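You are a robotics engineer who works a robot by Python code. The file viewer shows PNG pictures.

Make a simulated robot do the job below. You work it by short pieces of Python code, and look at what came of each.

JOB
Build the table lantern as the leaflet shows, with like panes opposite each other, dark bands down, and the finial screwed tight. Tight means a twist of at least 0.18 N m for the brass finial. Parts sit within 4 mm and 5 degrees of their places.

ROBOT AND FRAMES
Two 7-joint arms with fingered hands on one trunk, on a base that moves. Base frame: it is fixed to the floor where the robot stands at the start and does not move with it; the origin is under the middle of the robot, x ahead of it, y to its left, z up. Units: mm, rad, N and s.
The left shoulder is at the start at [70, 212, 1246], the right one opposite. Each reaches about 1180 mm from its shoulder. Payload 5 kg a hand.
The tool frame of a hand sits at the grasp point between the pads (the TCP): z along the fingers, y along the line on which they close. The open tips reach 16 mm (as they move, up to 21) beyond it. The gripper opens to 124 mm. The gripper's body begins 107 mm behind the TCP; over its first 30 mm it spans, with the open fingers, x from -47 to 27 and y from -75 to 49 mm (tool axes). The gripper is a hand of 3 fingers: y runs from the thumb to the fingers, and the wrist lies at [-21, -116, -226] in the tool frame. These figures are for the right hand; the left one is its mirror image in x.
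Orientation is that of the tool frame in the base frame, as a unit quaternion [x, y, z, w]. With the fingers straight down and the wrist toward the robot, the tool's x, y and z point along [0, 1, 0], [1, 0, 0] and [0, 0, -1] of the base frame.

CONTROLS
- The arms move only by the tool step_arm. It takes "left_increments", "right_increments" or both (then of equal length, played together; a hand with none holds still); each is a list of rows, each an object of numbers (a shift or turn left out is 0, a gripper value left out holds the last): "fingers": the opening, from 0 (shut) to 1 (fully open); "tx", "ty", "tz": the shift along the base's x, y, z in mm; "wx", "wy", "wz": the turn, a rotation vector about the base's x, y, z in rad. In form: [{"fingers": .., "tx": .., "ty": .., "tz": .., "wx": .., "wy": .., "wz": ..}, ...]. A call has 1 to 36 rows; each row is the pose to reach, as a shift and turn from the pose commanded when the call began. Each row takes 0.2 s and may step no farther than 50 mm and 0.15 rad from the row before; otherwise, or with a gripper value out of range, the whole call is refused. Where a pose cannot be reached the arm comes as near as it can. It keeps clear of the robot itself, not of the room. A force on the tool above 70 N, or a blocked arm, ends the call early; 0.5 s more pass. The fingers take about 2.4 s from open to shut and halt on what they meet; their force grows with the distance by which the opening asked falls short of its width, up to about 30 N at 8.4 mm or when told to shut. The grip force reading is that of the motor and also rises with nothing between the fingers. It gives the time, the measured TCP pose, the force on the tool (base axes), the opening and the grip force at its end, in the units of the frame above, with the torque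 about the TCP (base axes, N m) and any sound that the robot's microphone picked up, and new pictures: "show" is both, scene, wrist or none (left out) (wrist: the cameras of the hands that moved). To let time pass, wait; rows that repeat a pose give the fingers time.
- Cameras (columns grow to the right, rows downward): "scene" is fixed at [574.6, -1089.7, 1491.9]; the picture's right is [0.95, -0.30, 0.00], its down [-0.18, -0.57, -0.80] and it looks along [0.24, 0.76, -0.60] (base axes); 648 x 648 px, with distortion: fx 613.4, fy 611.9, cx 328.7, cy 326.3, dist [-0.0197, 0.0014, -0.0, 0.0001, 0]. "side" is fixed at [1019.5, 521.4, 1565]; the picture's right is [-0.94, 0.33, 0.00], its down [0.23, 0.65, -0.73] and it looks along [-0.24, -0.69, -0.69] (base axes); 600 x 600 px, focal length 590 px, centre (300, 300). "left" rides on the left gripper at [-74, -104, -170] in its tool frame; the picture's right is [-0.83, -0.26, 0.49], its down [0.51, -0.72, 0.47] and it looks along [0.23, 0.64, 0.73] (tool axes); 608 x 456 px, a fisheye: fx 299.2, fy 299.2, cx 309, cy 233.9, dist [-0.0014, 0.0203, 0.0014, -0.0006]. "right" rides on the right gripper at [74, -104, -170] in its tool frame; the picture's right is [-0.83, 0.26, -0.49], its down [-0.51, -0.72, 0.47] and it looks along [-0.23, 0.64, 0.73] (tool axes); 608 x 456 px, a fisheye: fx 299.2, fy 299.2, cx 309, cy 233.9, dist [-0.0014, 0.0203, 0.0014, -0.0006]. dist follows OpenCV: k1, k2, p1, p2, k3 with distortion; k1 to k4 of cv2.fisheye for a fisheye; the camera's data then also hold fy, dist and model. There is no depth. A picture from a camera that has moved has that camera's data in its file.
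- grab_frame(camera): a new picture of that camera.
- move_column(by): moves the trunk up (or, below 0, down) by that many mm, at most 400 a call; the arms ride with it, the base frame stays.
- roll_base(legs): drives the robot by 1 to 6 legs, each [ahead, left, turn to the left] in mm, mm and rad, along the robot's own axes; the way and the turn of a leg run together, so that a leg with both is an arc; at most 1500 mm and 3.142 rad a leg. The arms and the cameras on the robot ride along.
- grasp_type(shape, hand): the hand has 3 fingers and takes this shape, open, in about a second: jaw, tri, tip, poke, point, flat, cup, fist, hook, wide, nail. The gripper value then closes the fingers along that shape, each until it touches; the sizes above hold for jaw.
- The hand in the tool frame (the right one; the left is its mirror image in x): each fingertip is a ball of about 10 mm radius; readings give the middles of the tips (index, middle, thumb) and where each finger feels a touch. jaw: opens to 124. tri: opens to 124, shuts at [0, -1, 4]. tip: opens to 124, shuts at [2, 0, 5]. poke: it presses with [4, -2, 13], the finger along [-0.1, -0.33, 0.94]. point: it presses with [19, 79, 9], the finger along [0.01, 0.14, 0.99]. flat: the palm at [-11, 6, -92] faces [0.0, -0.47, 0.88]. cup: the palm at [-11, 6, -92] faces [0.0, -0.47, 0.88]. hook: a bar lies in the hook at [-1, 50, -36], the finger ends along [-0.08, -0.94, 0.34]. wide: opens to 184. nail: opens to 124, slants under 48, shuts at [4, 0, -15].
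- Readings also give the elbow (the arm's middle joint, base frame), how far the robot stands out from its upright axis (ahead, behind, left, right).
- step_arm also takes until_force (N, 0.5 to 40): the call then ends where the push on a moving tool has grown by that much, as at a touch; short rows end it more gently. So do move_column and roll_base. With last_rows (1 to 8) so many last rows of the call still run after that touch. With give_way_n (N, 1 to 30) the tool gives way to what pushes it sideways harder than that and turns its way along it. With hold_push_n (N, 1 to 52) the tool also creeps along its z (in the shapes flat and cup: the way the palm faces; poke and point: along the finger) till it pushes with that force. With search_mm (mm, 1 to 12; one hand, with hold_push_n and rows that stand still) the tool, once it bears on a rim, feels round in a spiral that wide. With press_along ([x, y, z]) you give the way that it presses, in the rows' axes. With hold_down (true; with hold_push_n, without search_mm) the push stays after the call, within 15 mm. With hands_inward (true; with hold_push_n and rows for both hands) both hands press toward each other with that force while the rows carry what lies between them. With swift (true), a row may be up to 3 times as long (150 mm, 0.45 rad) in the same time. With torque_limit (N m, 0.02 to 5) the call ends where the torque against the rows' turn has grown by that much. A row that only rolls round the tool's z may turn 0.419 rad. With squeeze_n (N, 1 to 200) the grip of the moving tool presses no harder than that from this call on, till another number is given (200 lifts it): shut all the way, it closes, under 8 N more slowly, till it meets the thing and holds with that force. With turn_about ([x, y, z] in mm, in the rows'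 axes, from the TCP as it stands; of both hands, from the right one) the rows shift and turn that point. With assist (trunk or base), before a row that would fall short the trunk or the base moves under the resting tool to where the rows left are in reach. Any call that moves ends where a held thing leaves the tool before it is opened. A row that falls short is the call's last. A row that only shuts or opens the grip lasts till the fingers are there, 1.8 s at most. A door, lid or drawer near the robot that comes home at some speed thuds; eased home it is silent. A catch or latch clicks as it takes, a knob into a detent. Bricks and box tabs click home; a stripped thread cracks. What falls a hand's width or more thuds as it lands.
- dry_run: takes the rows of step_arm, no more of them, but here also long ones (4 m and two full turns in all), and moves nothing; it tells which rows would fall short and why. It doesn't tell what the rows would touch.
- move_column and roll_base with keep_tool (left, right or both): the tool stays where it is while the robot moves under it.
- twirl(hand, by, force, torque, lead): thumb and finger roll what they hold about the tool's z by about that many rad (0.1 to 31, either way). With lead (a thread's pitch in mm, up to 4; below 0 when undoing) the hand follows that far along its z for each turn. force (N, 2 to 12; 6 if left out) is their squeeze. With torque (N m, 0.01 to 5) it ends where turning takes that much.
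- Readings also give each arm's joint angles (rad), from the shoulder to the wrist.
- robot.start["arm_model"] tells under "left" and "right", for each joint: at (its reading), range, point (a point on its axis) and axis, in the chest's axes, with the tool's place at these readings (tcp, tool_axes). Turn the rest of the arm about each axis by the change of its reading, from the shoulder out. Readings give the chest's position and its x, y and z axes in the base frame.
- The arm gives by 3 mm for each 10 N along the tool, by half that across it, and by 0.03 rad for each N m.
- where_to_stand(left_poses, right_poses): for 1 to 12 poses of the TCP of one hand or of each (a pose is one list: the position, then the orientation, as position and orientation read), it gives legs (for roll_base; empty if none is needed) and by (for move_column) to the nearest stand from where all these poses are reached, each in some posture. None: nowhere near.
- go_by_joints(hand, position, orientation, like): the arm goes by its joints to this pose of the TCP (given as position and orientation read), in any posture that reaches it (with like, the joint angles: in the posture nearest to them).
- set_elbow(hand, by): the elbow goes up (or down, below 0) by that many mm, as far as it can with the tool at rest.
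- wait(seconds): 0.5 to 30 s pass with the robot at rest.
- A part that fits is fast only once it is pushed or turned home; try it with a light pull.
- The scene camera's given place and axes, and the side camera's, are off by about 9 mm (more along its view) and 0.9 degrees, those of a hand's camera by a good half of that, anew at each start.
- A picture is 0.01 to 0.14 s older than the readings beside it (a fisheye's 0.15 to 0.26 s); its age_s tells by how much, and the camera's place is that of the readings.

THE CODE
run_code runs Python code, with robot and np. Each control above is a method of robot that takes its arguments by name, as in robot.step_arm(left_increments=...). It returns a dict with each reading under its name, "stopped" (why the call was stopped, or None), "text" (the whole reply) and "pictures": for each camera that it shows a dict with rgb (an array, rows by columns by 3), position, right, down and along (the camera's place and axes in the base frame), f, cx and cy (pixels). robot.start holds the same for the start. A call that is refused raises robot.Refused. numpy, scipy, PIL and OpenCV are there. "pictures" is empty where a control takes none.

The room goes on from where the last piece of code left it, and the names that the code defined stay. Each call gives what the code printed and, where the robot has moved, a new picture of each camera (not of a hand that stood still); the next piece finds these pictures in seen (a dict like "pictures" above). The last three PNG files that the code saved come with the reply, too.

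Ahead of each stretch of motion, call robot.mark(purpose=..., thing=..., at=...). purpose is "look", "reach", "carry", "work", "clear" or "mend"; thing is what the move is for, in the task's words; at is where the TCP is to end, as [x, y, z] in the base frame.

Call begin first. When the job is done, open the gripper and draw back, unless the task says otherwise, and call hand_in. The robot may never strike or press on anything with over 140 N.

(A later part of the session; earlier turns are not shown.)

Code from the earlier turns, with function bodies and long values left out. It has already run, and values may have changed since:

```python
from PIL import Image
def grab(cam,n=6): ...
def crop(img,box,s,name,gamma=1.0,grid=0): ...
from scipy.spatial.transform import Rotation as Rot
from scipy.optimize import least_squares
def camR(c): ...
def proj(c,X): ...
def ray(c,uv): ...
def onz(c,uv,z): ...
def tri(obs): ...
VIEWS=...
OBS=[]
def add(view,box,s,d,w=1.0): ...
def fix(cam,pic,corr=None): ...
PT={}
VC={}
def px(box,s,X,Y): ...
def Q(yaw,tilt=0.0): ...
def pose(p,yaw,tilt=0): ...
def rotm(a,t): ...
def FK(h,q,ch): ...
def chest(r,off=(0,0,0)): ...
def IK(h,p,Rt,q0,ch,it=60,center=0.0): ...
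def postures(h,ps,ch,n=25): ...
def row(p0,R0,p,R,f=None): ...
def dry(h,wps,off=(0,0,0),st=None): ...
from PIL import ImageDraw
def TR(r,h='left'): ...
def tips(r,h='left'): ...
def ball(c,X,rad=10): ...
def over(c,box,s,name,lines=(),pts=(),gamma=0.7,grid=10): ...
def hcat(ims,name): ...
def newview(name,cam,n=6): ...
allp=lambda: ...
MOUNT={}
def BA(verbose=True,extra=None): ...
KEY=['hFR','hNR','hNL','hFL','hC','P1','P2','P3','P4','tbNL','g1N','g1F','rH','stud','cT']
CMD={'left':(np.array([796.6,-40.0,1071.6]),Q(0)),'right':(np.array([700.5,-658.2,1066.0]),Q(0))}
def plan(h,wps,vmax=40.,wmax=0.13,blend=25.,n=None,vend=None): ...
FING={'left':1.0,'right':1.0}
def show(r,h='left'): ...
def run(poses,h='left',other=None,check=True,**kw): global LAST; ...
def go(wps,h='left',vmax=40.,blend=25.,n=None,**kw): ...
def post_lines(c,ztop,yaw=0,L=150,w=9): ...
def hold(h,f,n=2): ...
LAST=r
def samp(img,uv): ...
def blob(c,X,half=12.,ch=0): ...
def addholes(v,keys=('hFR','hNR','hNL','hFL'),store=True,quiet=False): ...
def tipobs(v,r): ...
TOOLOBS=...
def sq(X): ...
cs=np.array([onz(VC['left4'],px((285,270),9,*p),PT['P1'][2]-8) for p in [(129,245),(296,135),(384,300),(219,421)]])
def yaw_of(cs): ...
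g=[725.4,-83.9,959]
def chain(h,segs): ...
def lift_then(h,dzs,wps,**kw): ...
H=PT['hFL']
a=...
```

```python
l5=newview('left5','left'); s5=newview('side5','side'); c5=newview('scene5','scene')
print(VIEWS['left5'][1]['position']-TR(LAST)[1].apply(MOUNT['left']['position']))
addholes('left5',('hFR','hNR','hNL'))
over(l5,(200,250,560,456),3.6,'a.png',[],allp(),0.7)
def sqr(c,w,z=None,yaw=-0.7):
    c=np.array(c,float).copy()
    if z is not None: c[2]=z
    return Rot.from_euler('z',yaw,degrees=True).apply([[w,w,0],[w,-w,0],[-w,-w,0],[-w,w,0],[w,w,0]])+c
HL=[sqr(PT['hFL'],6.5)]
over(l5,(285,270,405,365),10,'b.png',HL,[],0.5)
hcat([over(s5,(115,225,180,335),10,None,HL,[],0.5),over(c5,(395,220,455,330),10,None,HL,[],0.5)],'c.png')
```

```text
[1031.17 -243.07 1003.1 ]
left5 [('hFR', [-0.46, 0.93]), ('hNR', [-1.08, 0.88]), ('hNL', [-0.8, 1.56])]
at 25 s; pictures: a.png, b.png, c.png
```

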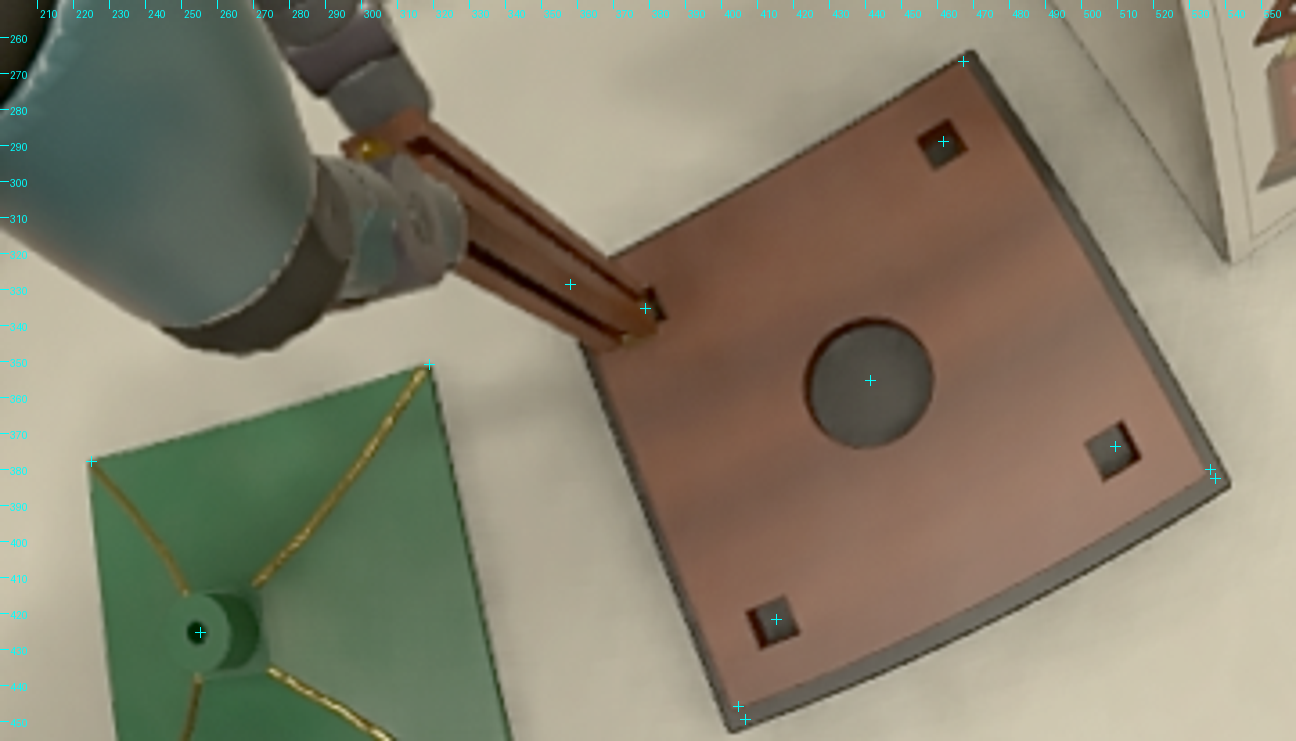

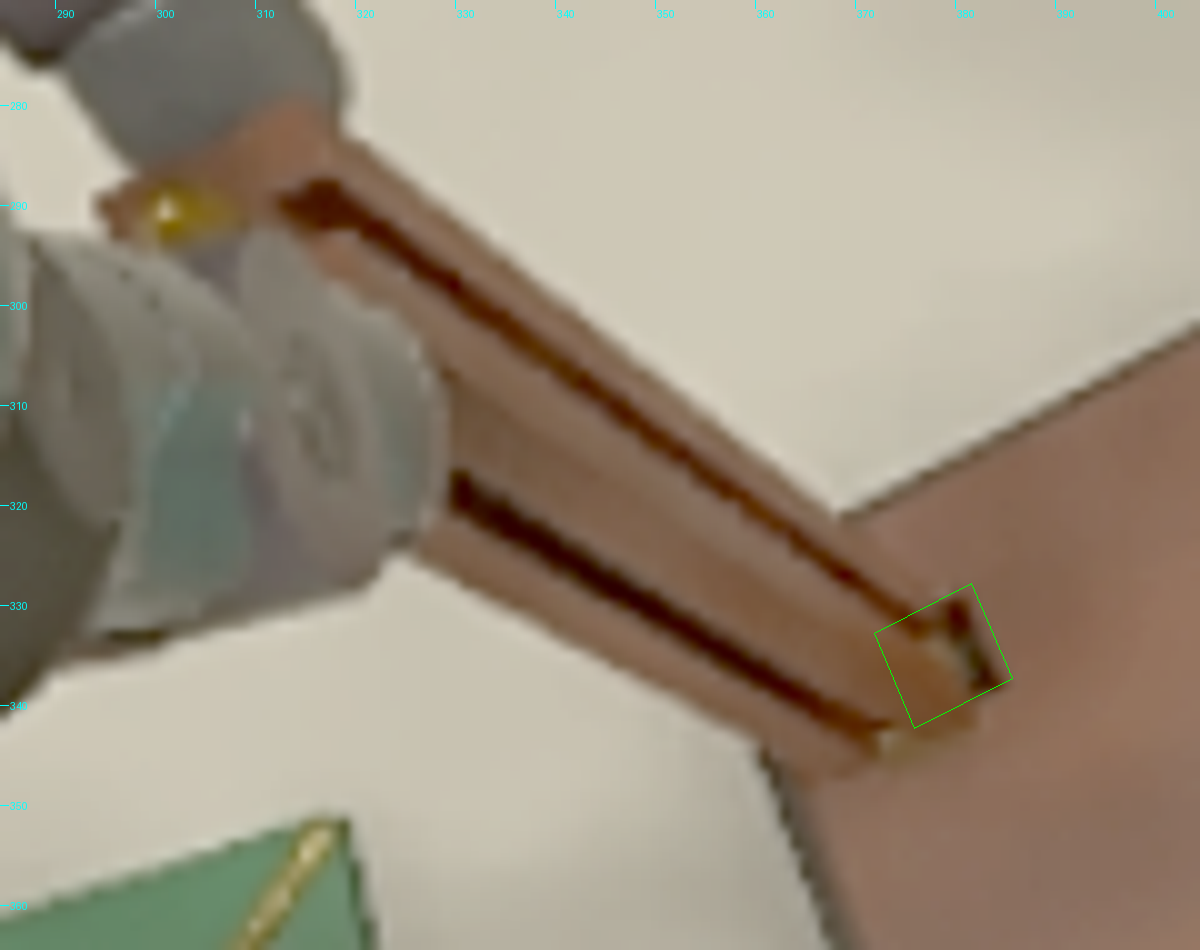

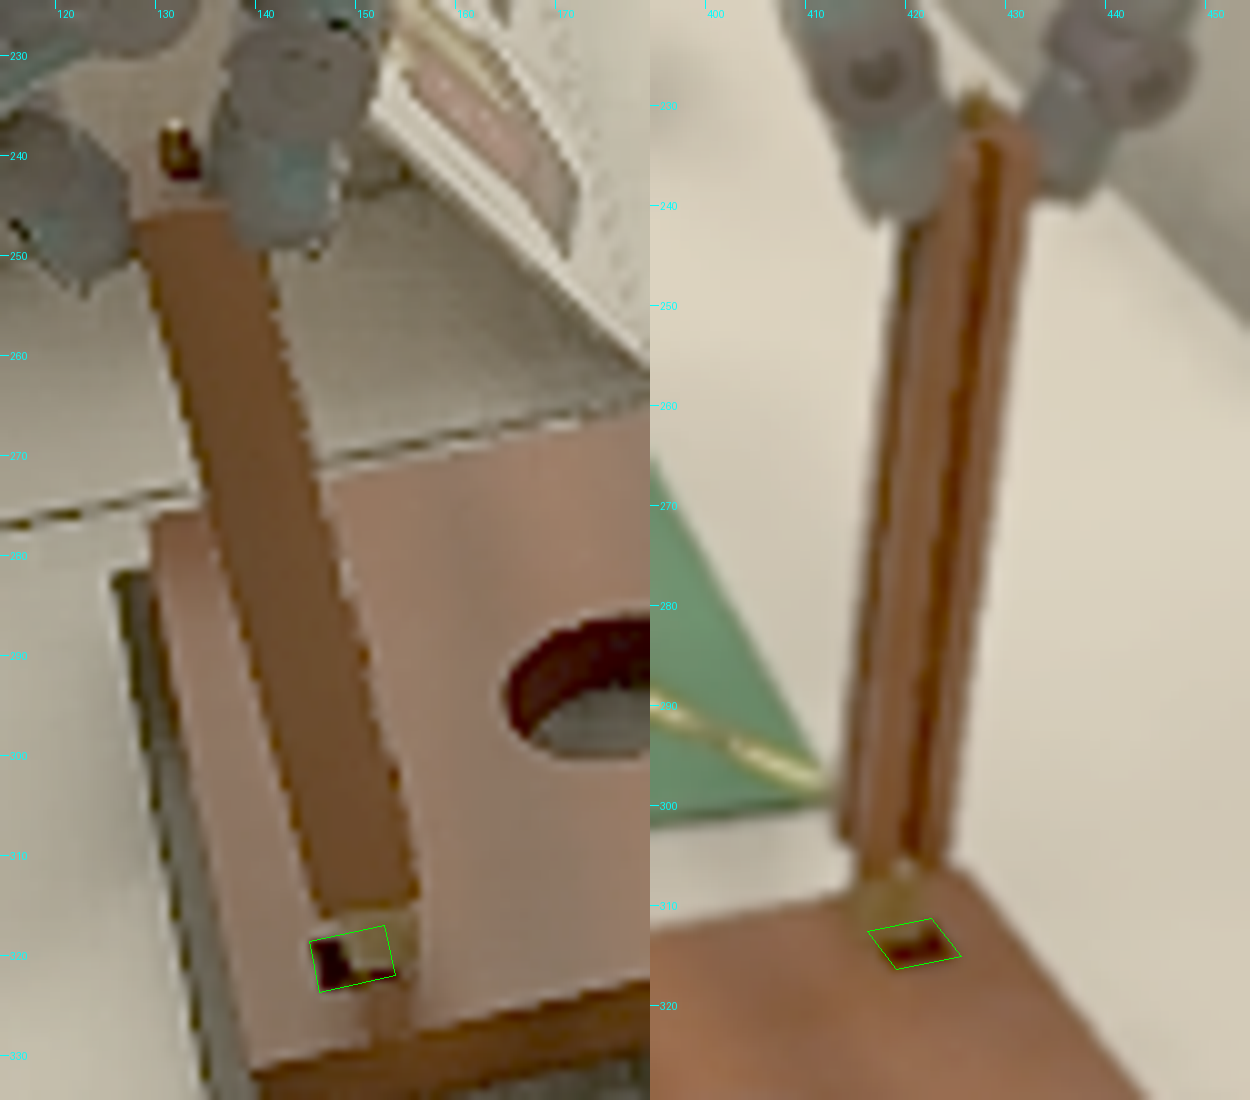

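```python
add('left5',(200,250),3.6,dict(hC=(869,383),rH=(196,633),rFL=(89,460),rFR=(431,363)))
BA(KEY,sq)
def edge_meas(c,A,B,n,rng_=2.5,minc=12):
    t=np.linspace(0,1,n)[:,None]; X=A+(B-A)*t; u=proj(c,X); u2=proj(c,X+(B-A)/np.linalg.norm(B-A)*0.5)
    d=u2-u; d/=np.linalg.norm(d,axis=1)[:,None]; nn=np.c_[-d[:,1],d[:,0]]
    s=np.arange(-rng_-1.5,rng_+1.51,0.125)
    prof=sum(samp(c['f32'],u[:,None,:]+nn[:,None,:]*s[None,:,None]+d[:,None,:]*k) for k in(-1,0,1))/3
    g=np.linalg.norm(prof[:,8:]-prof[:,:-8],axis=2); sg=s[4:-4]
    out=[]
    for i in range(n):
        gi=g[i]*(np.abs(sg)<=rng_); j=gi.argmax()
        if g[i,j]<minc or abs(sg[j])>rng_-0.1: continue
        w=np.clip(g[i]-0.6*g[i,j],0,None)*(np.abs(sg-sg[j])<=1.0); o=(w*sg).sum()/w.sum()
        out.append((t[i,0],u[i]+nn[i]*o,nn[i]))
    return out
def pose_apply(x,Pm): return Rot.from_rotvec([x[3],x[4],0]).apply(Rot.from_rotvec([0,0,x[5]]).apply(Pm))+x[:3]
def fit_edges(edges_fn,x0,prior,pts=(),iters=(3,2,1.5,1.2),extra0=None,verbose=True):
    """edges_fn(x)-> list of (cam,A,B,n,w) in model coords; x[6:] are shape parameters"""
    x=np.array(x0,float); x0=x.copy(); prior=np.array(prior,float)
    for rg in iters:
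        E=edges_fn(x,x); M=[]
        for k,(c,A,B,n,w) in enumerate(E):
            Aw,Bw=pose_apply(x,np.array([A,B],float)); m=edge_meas(c,Aw,Bw,n,rg)
            if m: M.append((k,np.array([a[0] for a in m])[:,None],np.array([a[1] for a in m]),np.array([a[2] for a in m])))
        xs=x.copy()
        def f(y,parts=False):
            E=edges_fn(y,xs); r=[]
            for k,t,u,nn in M:
                c,A,B,n,w=E[k]; A=np.array(A,float);B=np.array(B,float)
                r.append(((proj(c,pose_apply(y,A+(B-A)*t))-u)*nn).sum(1)*w/0.4)
            if parts: return r
            for c,Pm,uv,w in pts: r.append((proj(c,pose_apply(y,np.array([Pm],float)))[0]-uv)*w/0.4)
            r.append((y-x0)/prior); return np.concatenate(r)
        s=least_squares(f,x,loss='soft_l1',f_scale=0.8,x_scale=np.minimum(prior,1)); x=s.x
    sdv=np.sqrt(np.diag(np.linalg.pinv(s.jac.T@s.jac)))
    if verbose:
        print('fit',x[:3],'tilt/yaw deg',np.degrees(x[3:6]),'shape',x[6:],'| sd',sdv[:3],np.degrees(sdv[3:6]))
        print('  edge res',[(M[i][0],len(r),round(float(np.median(r))*0.4,2),round(float(np.std(r))*0.4,2)) for i,r in enumerate(f(x,True))])
    return x
def post_edges(cams,zlo=4,zhi=105,bottom=True):
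    def fn(y,xs):
        E=[]
        for i,c in enumerate(cams):
            w=9.0+(y[6+i] if len(y)>6+i else 0)
            cs=np.array([[1,1],[1,-1],[-1,-1],[-1,1.]])
            Pw=pose_apply(xs,np.c_[cs*9,np.full(4,60.)]); ctr=pose_apply(xs,np.array([[0,0,60.]]))[0]
            v=ctr-c['position']; side=np.cross(v,[0,0,1.]); a=(Pw-ctr)@side
            for j in(a.argmin(),a.argmax()): E.append((c,[*(cs[j]*w),zlo],[*(cs[j]*w),zhi],25,1.0))
        return E
    return fn
def post_model(x,ten=16,tw=6):
    L=[]
    sqm=lambda w,z:np.array([[w,w,z],[w,-w,z],[-w,-w,z],[-w,w,z],[w,w,z]],float)
    L+=[sqm(9,0),sqm(9,150),sqm(tw,-ten)]
    for a,b in zip(sqm(9,0)[:4],sqm(9,150)[:4]): L.append(np.linspace(a,b,8))
    L.append(np.array([[0,0,150.],[0,0,158]]))
    return [pose_apply(x,l) for l in L]
l5,s5,c5=VC['left5'],VC['side5'],VC['scene5']
tipp=tri([(l5,px((285,270),10,160,208)),(s5,px((115,225),10,175,125)),(c5,px((395,220),10,975-650,92))]); print('pin',tipp)
sh=tri([(s5,px((115,225),10,420,900)),(l5,px((285,270),10,800,790))]); print('shoulder corner',sh)
pts=[(l5,[0,0,158],px((285,270),10,160,208),1),(s5,[0,0,158],px((115,225),10,175,125),1),(c5,[0,0,158],px((395,220),10,325,92),1),(s5,[-9,9,0],px((115,225),10,420,900),1),(s5,[9,9,0],px((115,225),10,318,917),1),(l5,[-9,9,0],px((285,270),10,800,790),0.5)]
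x=fit_edges(post_edges([l5,s5,c5]),[sh[0]+9,sh[1]-9,sh[2],0,0,0,0,0,0],[5,5,5,.1,.1,.2,.15,.15,.15],pts)
print('hole',PT['hFL'])
HL=[sqr(PT['hFL'],6.5)]
over(l5,(285,270,405,365),10,'b.png',HL+post_model(x),[],0.5)
hcat([over(s5,(115,225,180,335),10,None,HL+post_model(x),[],0.5),over(c5,(395,220,455,330),10,None,HL+post_model(x),[],0.5)],'c.png')
```

```text
side [-4.27  4.06  4.06] [-0.13 -0.07  0.12]
scene [  6.28 -11.38  13.83] [-0.34 -0.02 -0.82]
left [-0.54  2.68  0.19] [ 0.13 -0.15  0.21]
right [-1.69 -0.88 -8.59] [-0.02 -0.28  0.57]
side0 rms 0.27 [] 
scene0 rms 0.35 [('P4', 0.9)] 
left0 rms 0.37 [] [ 0.35 -0.99  0.21  0.03  0.02  0.04]
right0 rms 0.33 [] [ 0.57  0.08  0.31  0.02  0.   -0.02]
left1 rms 0.21 [] [-0.68  0.68  0.14 -0.   -0.03 -0.01]
right1 rms 0.19 [] [-0.69  0.08 -0.21  0.   -0.    0.01]
left2 rms 0.18 [] [ 0.03  0.1  -0.28 -0.02 -0.03  0.02]
left3 rms 0.05 [] [ 0.05  0.86  0.   -0.04  0.   -0.05]
left4 rms 0.07 [] [-0.29 -0.67  0.3   0.03  0.01  0.07]
left5 rms 0.35 [] [ 0.35 -0.31 -0.48  0.02  0.02 -0.08]
hC [ 972.66 -300.48  834.41] [1.65 1.05 1.97]
tbNL [ 890.5  -217.06  803.42] [1.68 1.1  2.07]
hFR [1027.48 -356.24  834.51] [1.67 1.06 1.97]
rH [978.7  -56.27 851.22] [1.63 1.08 1.98]
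cT [1119.96  150.    874.22] [1.77 1.25 2.04]
stud [872.35 174.47 867.29] [1.68 1.15 2.03]
P4 [727.84  63.97 983.3 ] [1.57 1.06 1.93]
P3 [727.12  14.58 983.32] [1.56 1.03 1.93]
P2 [726.54 -35.56 983.34] [1.55 1.02 1.93]
P1 [725.21 -85.14 983.35] [1.55 1.01 1.93]
g1N [ 689.56 -456.58  954.07] [1.68 1.11 2.  ]
g1F [ 788.75 -457.85  953.97] [1.7  1.09 1.99]
hNR [ 917.12 -354.88  834.47] [1.64 1.02 1.97]
hNL [ 918.52 -244.89  834.53] [1.61 1.   1.96]
hFL [1028.75 -246.22  834.47] [1.64 1.05 1.97]
pin [1025.06 -246.71 1012.41]
shoulder corner [1015.44 -231.38  858.21]
fit [1024.31 -240.95  856.48] tilt/yaw deg [1.22 0.58 1.48] shape [-1.17 -0.01 -0.69] | sd [0.2  0.21 0.63] [0.18 0.16 1.15]
  edge res [(0, 24, 0.06, 0.34), (1, 25, 0.11, 0.11), (2, 25, -0.1, 0.12), (3, 25, -0.17, 0.34), (4, 25, -0.43, 0.15), (5, 25, -0.24, 0.08)]
hole [1028.75 -246.22  834.47]
at 25 s; pictures: b.png, c.png
```

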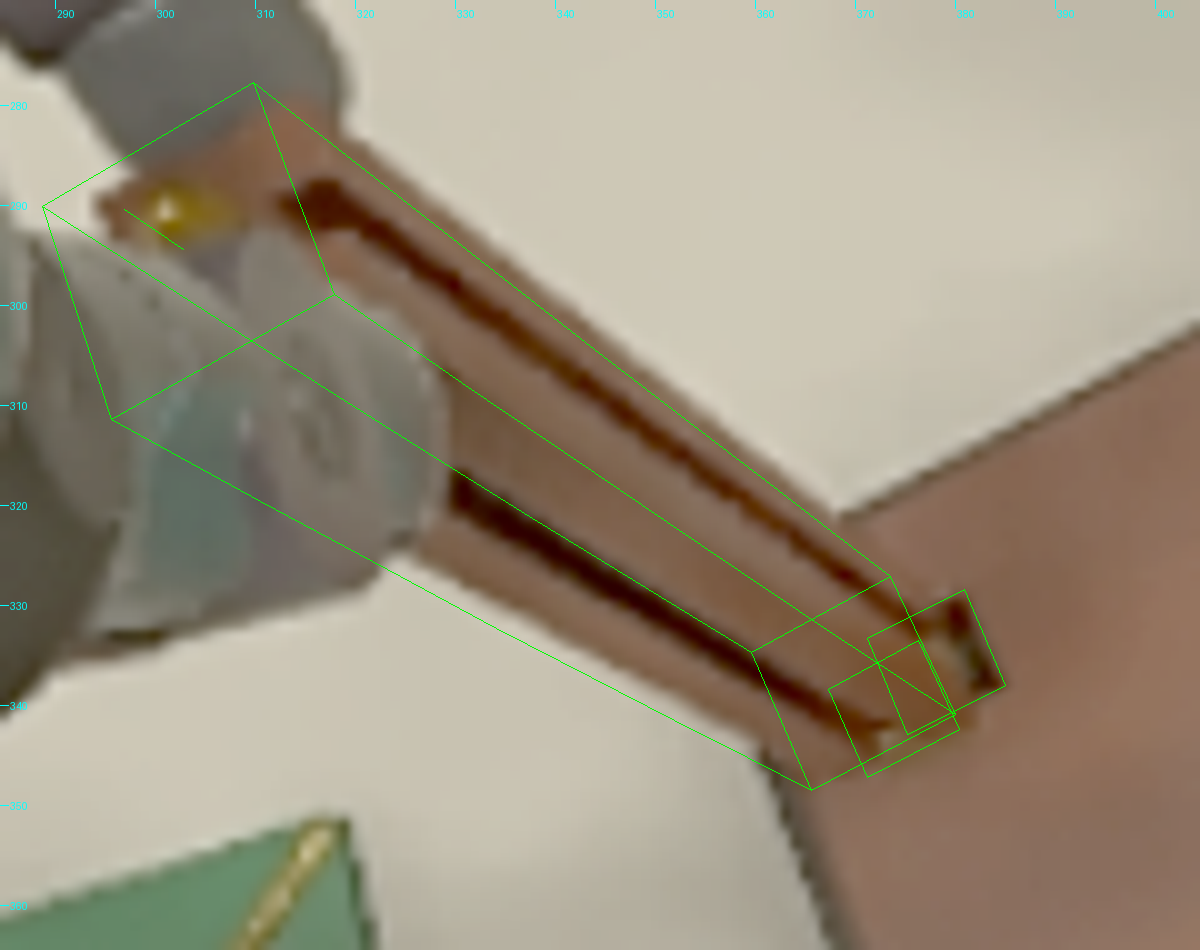

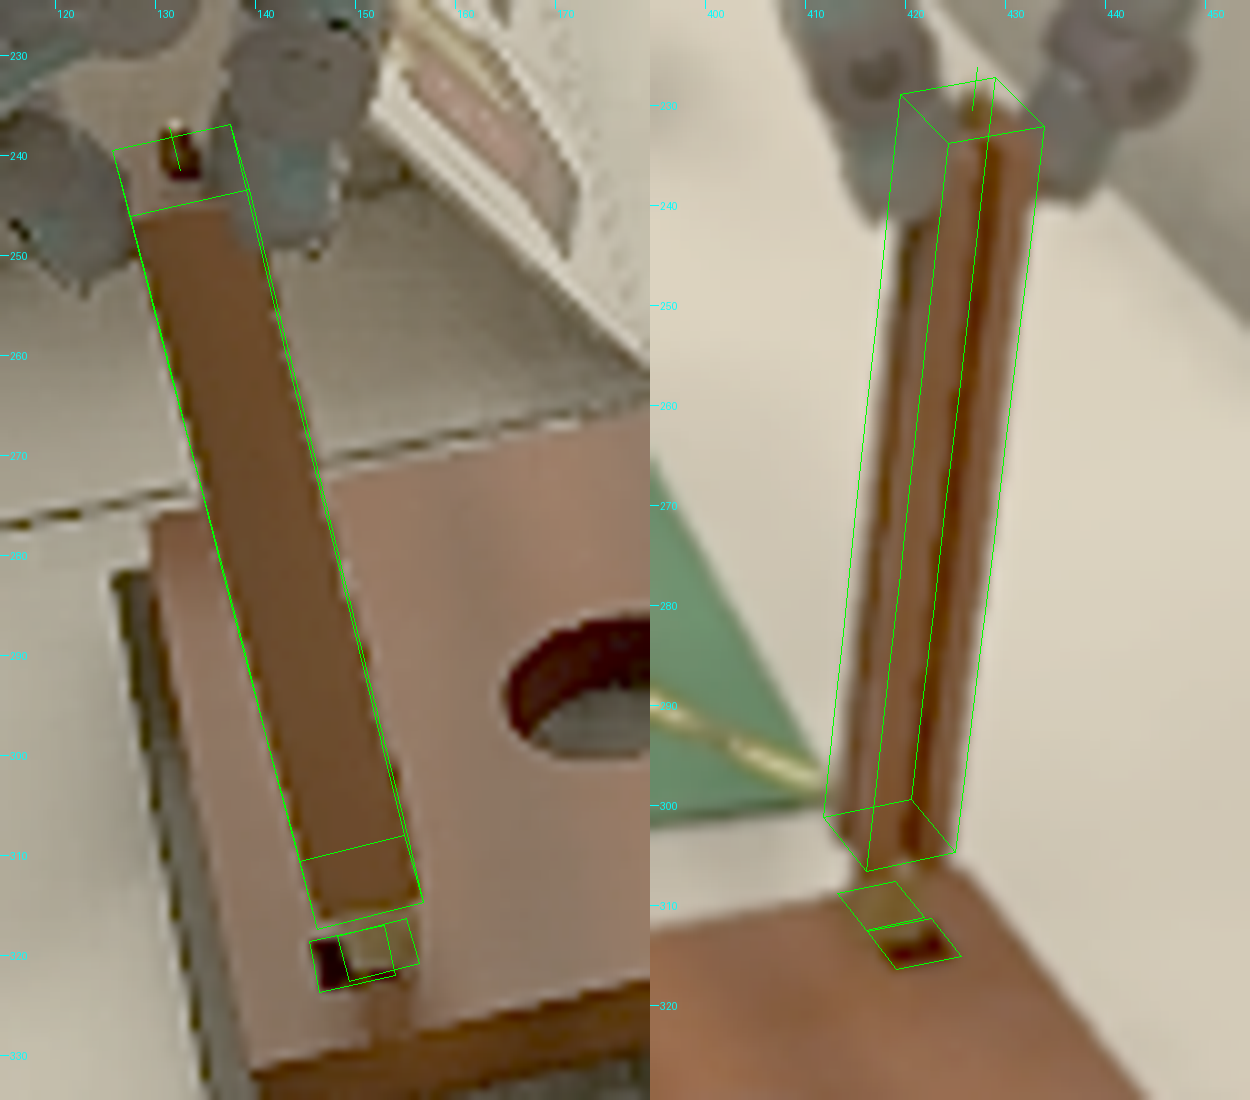

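```python
import matplotlib; matplotlib.use('Agg'); import matplotlib.pyplot as plt
def post_edges(cams,zlo=4,zhi=105,W=8.0):
    def fn(y,xs):
        E=[]
        for i,c in enumerate(cams):
            w=W+(y[6+i] if len(y)>6+i else 0)
            cs=np.array([[1,1],[1,-1],[-1,-1],[-1,1.]])
            Pw=pose_apply(xs,np.c_[cs*W,np.full(4,60.)]); ctr=pose_apply(xs,np.array([[0,0,60.]]))[0]
            v=ctr-c['position']; side=np.cross(v,[0,0,1.]); a=(Pw-ctr)@side
            for j in(a.argmin(),a.argmax()): E.append((c,[*(cs[j]*w),zlo],[*(cs[j]*w),zhi],25,1.0))
        return E
    return fn
def post_model(x,ten=16,tw=6,W=8,L_=148):
    L=[]
    sqm=lambda w,z:np.array([[w,w,z],[w,-w,z],[-w,-w,z],[-w,w,z],[w,w,z]],float)
    L+=[sqm(W,0),sqm(W,L_),sqm(tw,-ten)]
    for a,b in zip(sqm(W,0)[:4],sqm(W,L_)[:4]): L.append(np.linspace(a,b,8))
    L.append(np.array([[0,0,L_],[0,0,L_+8.]]))
    return [pose_apply(x,l) for l in L]
def profile(c,x,z0,z1,ax,W=8):
    s=np.arange(-16,16,0.2); acc=0
    for z in np.linspace(z0,z1,40):
        ctr=pose_apply(x,np.array([[0,0,z]]))[0]; axis=pose_apply(x,np.array([[0,0,z+1]]))[0]-ctr
        v=ctr-c['position']; side=np.cross(v,axis); side/=np.linalg.norm(side)
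        acc=acc+samp(c['f32'],proj(c,ctr+s[:,None]*side))
    ax.plot(s,acc/40)
    fw=np.cross(axis,side); D=abs(v@fw); sg=np.sign(v@fw)
    for Pm,col in [((W,W),'k'),((W,-W),'k'),((-W,-W),'k'),((-W,W),'k'),((-W,2),'r'),((-W,-2),'r'),((2,-W),'b'),((-2,-W),'b')]:
        d=pose_apply(x,np.array([[*Pm,z1]]))[0]-ctr; ax.axvline((d@side)*D/(D+sg*(d@fw)),color=col,lw=0.7)
pts=[(l5,[0,0,156],px((285,270),10,160,208),.5),(s5,[0,0,156],px((115,225),10,175,125),.5),(c5,[0,0,156],px((395,220),10,325,92),.5),(s5,[-8,8,0],px((115,225),10,418,900),.7),(s5,[8,8,0],px((115,225),10,320,917),.7),(l5,[-8,8,0],px((285,270),10,800,790),0.5)]
x=fit_edges(post_edges([l5,s5,c5]),[1024.3,-241,856.5,0.02,0.01,0.02,0,0,0],[5,5,5,.1,.1,.2,.3,1,1],pts)
fig,ax=plt.subplots(3,1,figsize=(11,10))
for a,c in zip(ax,(l5,s5,c5)): profile(c,x,35,80,a)
plt.tight_layout(); plt.savefig('a.png'); plt.close()
over(l5,(285,270,405,365),10,'b.png',HL+post_model(x),[],0.5)
hcat([over(s5,(115,225,180,335),10,None,HL+post_model(x),[],0.5),over(c5,(395,220,455,330),10,None,HL+post_model(x),[],0.5)],'c.png')
```

```text
Traceback (most recent call last):
  File "code26", line 2, in <module>
    import matplotlib; matplotlib.use('Agg'); import matplotlib.pyplot as plt
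    ^^^^^^^^^^^^^^^^^
ModuleNotFoundError: No module named 'matplotlib'
at 25 s; pictures: none, as the robot has not moved
```

```python
def post_edges(cams,zlo=4,zhi=105,W=8.0):
    def fn(y,xs):
        E=[]
        for i,c in enumerate(cams):
            w=W+(y[6+i] if len(y)>6+i else 0)
            cs=np.array([[1,1],[1,-1],[-1,-1],[-1,1.]])
            Pw=pose_apply(xs,np.c_[cs*W,np.full(4,60.)]); ctr=pose_apply(xs,np.array([[0,0,60.]]))[0]
            v=ctr-c['position']; side=np.cross(v,[0,0,1.]); a=(Pw-ctr)@side
            for j in(a.argmin(),a.argmax()): E.append((c,[*(cs[j]*w),zlo],[*(cs[j]*w),zhi],25,1.0))
        return E
    return fn
def post_model(x,ten=16,tw=6,W=8,L_=148):
    L=[]
    sqm=lambda w,z:np.array([[w,w,z],[w,-w,z],[-w,-w,z],[-w,w,z],[w,w,z]],float)
    L+=[sqm(W,0),sqm(W,L_),sqm(tw,-ten)]
    for a,b in zip(sqm(W,0)[:4],sqm(W,L_)[:4]): L.append(np.linspace(a,b,8))
    L.append(np.array([[0,0,L_],[0,0,L_+8.]]))
    return [pose_apply(x,l) for l in L]
def profile(c,x,z0,z1,W=8):
    s=np.arange(-16,16,0.2); acc=0
    for z in np.linspace(z0,z1,40):
        ctr=pose_apply(x,np.array([[0,0,z]]))[0]; axis=pose_apply(x,np.array([[0,0,z+1]]))[0]-ctr
        v=ctr-c['position']; side=np.cross(v,axis); side/=np.linalg.norm(side)
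        acc=acc+samp(c['f32'],proj(c,ctr+s[:,None]*side))
    acc/=40
    im=Image.new('RGB',(420,420),'white'); d=ImageDraw.Draw(im); X=lambda s:210+s*13
    for k,col in enumerate(('red','green','blue')): d.line([(X(a),410-b*2) for a,b in zip(s,acc[:,k])],fill=col)
    fw=np.cross(axis,side); D=abs(v@fw); sg=np.sign(v@fw)
    for Pm,col in [((W,W),'black'),((W,-W),'black'),((-W,-W),'black'),((-W,W),'black'),((-W,2),'orange'),((-W,-2),'orange'),((2,-W),'cyan'),((-2,-W),'cyan')]:
        dd=pose_apply(x,np.array([[*Pm,z1]]))[0]-ctr; xx=X((dd@side)*D/(D+sg*(dd@fw))); d.line([(xx,0),(xx,420)],fill=col)
    return im
pts=[(l5,[0,0,156],px((285,270),10,160,208),.5),(s5,[0,0,156],px((115,225),10,175,125),.5),(c5,[0,0,156],px((395,220),10,325,92),.5),(s5,[-8,8,0],px((115,225),10,418,900),.7),(s5,[8,8,0],px((115,225),10,320,917),.7),(l5,[-8,8,0],px((285,270),10,800,790),0.5)]
x=fit_edges(post_edges([l5,s5,c5]),[1024.3,-241,856.5,0.02,0.01,0.02,0,0,0],[5,5,5,.1,.1,.2,.3,1,1],pts)
hcat([profile(c,x,35,80) for c in (l5,s5,c5)],'a.png')
over(l5,(285,270,405,365),10,'b.png',HL+post_model(x),[],0.5)
hcat([over(s5,(115,225,180,335),10,None,HL+post_model(x),[],0.5),over(c5,(395,220,455,330),10,None,HL+post_model(x),[],0.5)],'c.png')
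```

```text
fit [1024.2  -241.08  856.7 ] tilt/yaw deg [1.11 0.72 4.02] shape [-0.08  0.6   0.15] | sd [0.21 0.22 1.22] [0.19 0.19 3.93]
  edge res [(0, 24, 0.05, 0.45), (1, 25, 0.08, 0.09), (2, 25, -0.1, 0.08), (3, 25, -0.28, 0.33), (4, 25, -0.34, 0.16), (5, 25, -0.27, 0.08)]
at 25 s; pictures: a.png, b.png, c.png
```

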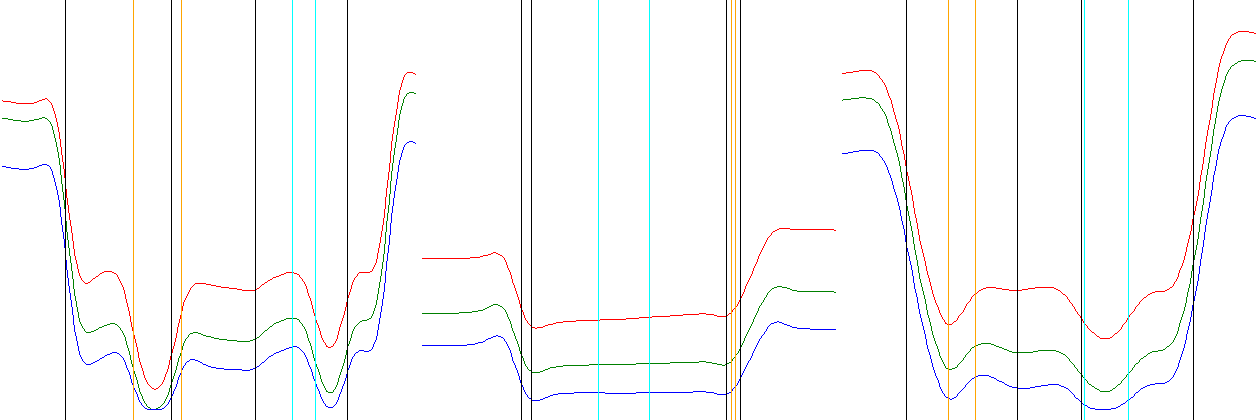

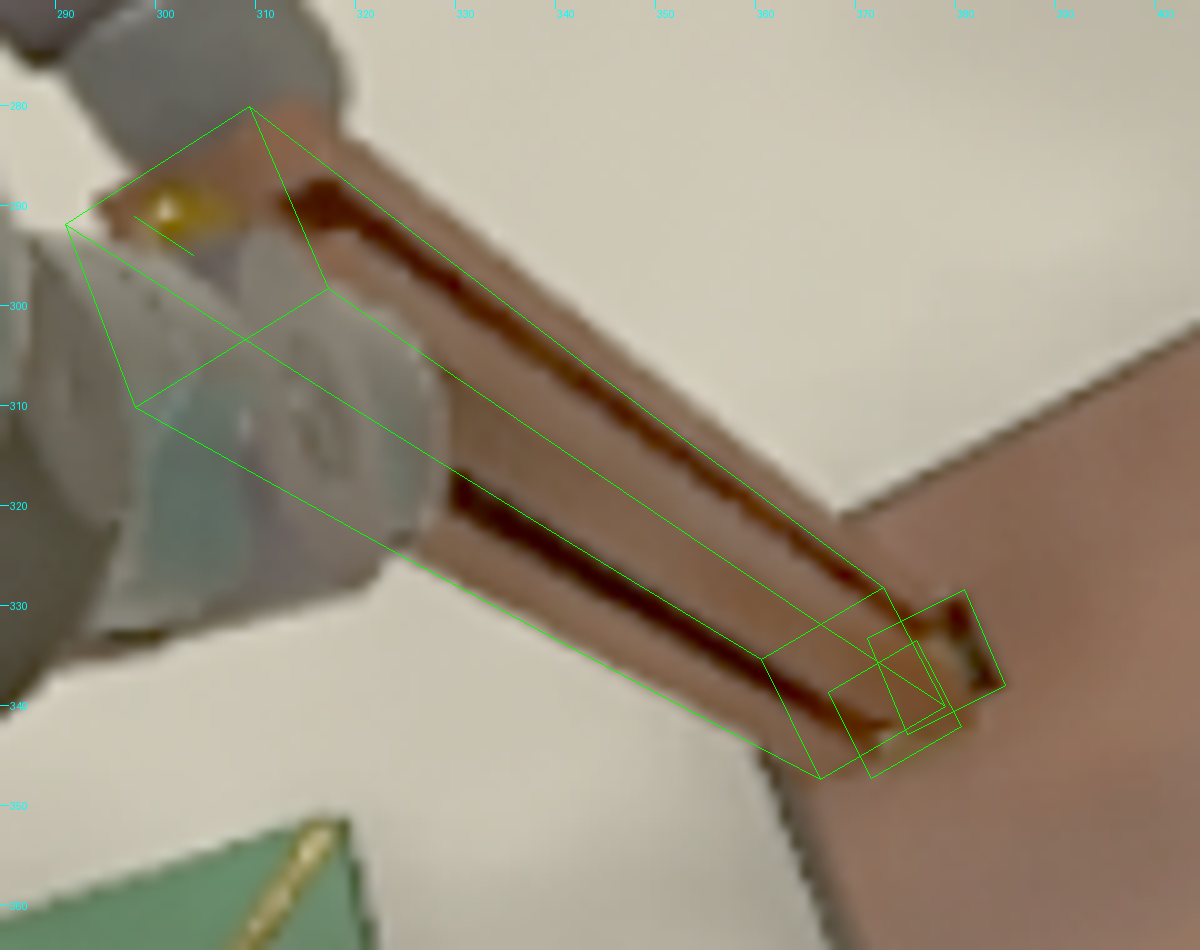

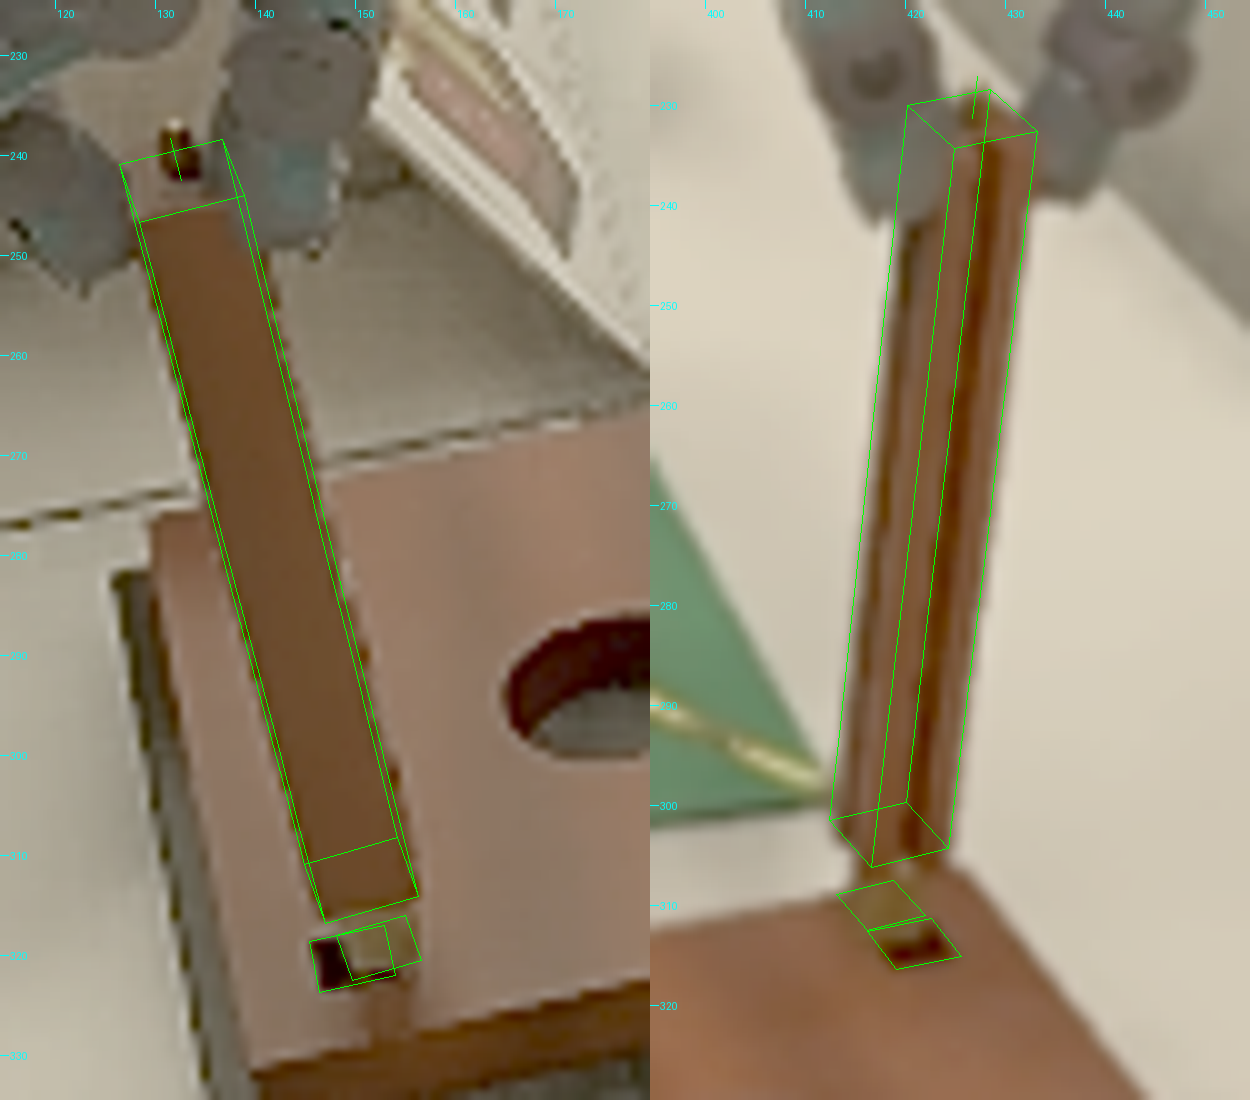

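```python
def edge_meas(c,A,B,n,rng_=2.5,minc=12,kind=None):
    """kind: None any edge; ('out',Xin): brighter away from Xin; ('in',Xin): darker away; 'valley' / 'ridge': a line"""
    t=np.linspace(0,1,n)[:,None]; X=A+(B-A)*t; u=proj(c,X); u2=proj(c,X+(B-A)/np.linalg.norm(B-A)*0.5)
    d=u2-u; d/=np.linalg.norm(d,axis=1)[:,None]; nn=np.c_[-d[:,1],d[:,0]]
    s=np.arange(-rng_-3.5,rng_+3.51,0.125)
    prof=sum(samp(c['f32'],u[:,None,:]+nn[:,None,:]*s[None,:,None]+d[:,None,:]*k) for k in(-1,0,1))/3
    lum=prof.sum(2)/1.732
    if kind is None: g=np.linalg.norm(prof[:,8:]-prof[:,:-8],axis=2); sg=s[4:-4]
    elif kind in('valley','ridge'):
        g=((lum[:,32:]+lum[:,:-32])/2-lum[:,16:-16])*(1 if kind=='valley' else -1); sg=s[16:-16]
    else:
        sgn=np.sign(((u[n//2]-proj(c,kind[1])[0])*nn[n//2]).sum())*(1 if kind[0]=='out' else -1)
        g=(lum[:,8:]-lum[:,:-8])*sgn; sg=s[4:-4]
    out=[]
    for i in range(n):
        gi=g[i]*(np.abs(sg)<=rng_); j=gi.argmax()
        if gi[j]<minc or abs(sg[j])>rng_-0.1: continue
        w=np.clip(g[i]-0.6*g[i,j],0,None)*(np.abs(sg-sg[j])<=1.2); o=(w*sg).sum()/w.sum()
        out.append((t[i,0],u[i]+nn[i]*o,nn[i]))
    return out
def fit_edges(edges_fn,x0,prior,pts=(),iters=(4,2.5,1.5,1.2),verbose=True):
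    x=np.array(x0,float); x0=x.copy(); prior=np.array(prior,float)
    for rg in iters:
        E=edges_fn(x,x); M=[]
        for k,(c,A,B,n,w,kind) in enumerate(E):
            Aw,Bw=pose_apply(x,np.array([A,B],float))
            if isinstance(kind,tuple): kind=(kind[0],pose_apply(x,np.array([kind[1]],float))[0])
            m=edge_meas(c,Aw,Bw,n,min(rg,2.0) if kind in('valley','ridge') else rg,kind=kind)
            if len(m)>2: M.append((k,np.array([a[0] for a in m])[:,None],np.array([a[1] for a in m]),np.array([a[2] for a in m])))
        xs=x.copy()
        def f(y,parts=False):
            E=edges_fn(y,xs); r=[]
            for k,t,u,nn in M:
                c,A,B,n,w,kind=E[k]; A=np.array(A,float);B=np.array(B,float)
                r.append(((proj(c,pose_apply(y,A+(B-A)*t))-u)*nn).sum(1)*(1 if parts else w/0.4))
            if parts: return r
            for c,Pm,uv,w in pts: r.append((proj(c,pose_apply(y,np.array([Pm],float)))[0]-uv)*w/0.4)
            r.append((y-x0)/prior); return np.concatenate(r)
        s=least_squares(f,x,loss='soft_l1',f_scale=0.8,x_scale=np.minimum(prior,1)); x=s.x
    sdv=np.sqrt(np.diag(np.linalg.pinv(s.jac.T@s.jac)))
    if verbose:
        print('fit',x[:3],'tilt/yaw deg',np.degrees(x[3:6]),'shape',x[6:],'| sd',sdv[:3],np.degrees(sdv[3:6]))
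        print('  edge res',[(M[i][0],len(r),round(float(np.median(r)),2),round(float(np.std(r)),2)) for i,r in enumerate(f(x,True))])
        if len(pts): print('  pt res',[np.round(proj(c,pose_apply(x,np.array([Pm],float)))[0]-uv,1).tolist() for c,Pm,uv,w in pts])
    return x
def post_edges(cams,grooves=(),zr=None,W=9.0):
    def fn(y,xs):
        E=[]
        for i,c in enumerate(cams):
            zlo,zhi=zr[i] if zr else (4,100)
            w=W+(y[6+i] if len(y)>6+i else 0)
            cs=np.array([[1,1],[1,-1],[-1,-1],[-1,1.]]); zm=(zlo+zhi)/2
            Pw=pose_apply(xs,np.c_[cs*W,np.full(4,zm)]); ctr=pose_apply(xs,np.array([[0,0,zm]]))[0]
            v=ctr-c['position']; side=np.cross(v,[0,0,1.]); a=(Pw-ctr)@side
            for j in(a.argmin(),a.argmax()): E.append((c,[*(cs[j]*w),zlo],[*(cs[j]*w),zhi],25,1.0,('out',[0,0,zm])))
            for g in grooves:
                nrm=pose_apply(xs,np.array([[g[0],g[1],zm]]))[0]-ctr
                if -(nrm[:2]@v[:2])/np.linalg.norm(v[:2])>0.4: E.append((c,[g[0]*W,g[1]*W,zlo],[g[0]*W,g[1]*W,zhi],15,0.7,'valley'))
        return E
    return fn
pts=[(l5,[0,0,156],px((285,270),10,160,208),.3),(s5,[0,0,156],px((115,225),10,175,125),.5),(c5,[0,0,156],px((395,220),10,325,92),.5),(s5,[-9,9,0],px((115,225),10,418,900),.7),(s5,[9,9,0],px((115,225),10,320,917),.7),(l5,[-9,9,0],px((285,270),10,800,790),0.5)]
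x=fit_edges(post_edges([l5,s5,c5],[(-1,0),(0,-1)],[(8,85),(4,120),(4,110)]),[1024.3,-242.5,856.5,0.02,0.01,0.02,0,0,0],[5,5,5,.1,.1,.2,.3,.5,.5],pts)
hcat([profile(c,x,35,80,9) for c in (l5,s5,c5)],'a.png')
PM=lambda x:post_model(x,16,6,9,149)
over(l5,(285,270,405,365),10,'b.png',HL+PM(x),[],0.5)
hcat([over(s5,(115,225,180,335),10,None,HL+PM(x),[],0.5),over(c5,(395,220,455,330),10,None,HL+PM(x),[],0.5)],'c.png')
```

```text
fit [1023.71 -243.21  856.41] tilt/yaw deg [ 1.04  0.74 -4.87] shape [-0.23 -0.55 -0.5 ] | sd [0.19 0.23 0.78] [0.21 0.15 0.85]
  edge res [(0, 22, -0.03, 0.5), (1, 19, 0.01, 0.25), (2, 15, 0.02, 0.32), (3, 14, -0.06, 0.05), (4, 25, 0.0, 0.07), (5, 25, 0.02, 0.33), (6, 25, 0.03, 0.16), (7, 25, 0.03, 0.07), (8, 14, 0.01, 0.04)]
  pt res [[0.2, 0.2], [-0.3, 0.7], [0.5, -0.8], [0.2, -0.2], [-0.8, 0.1], [2.1, -0.8]]
at 25 s; pictures: a.png, b.png, c.png
```

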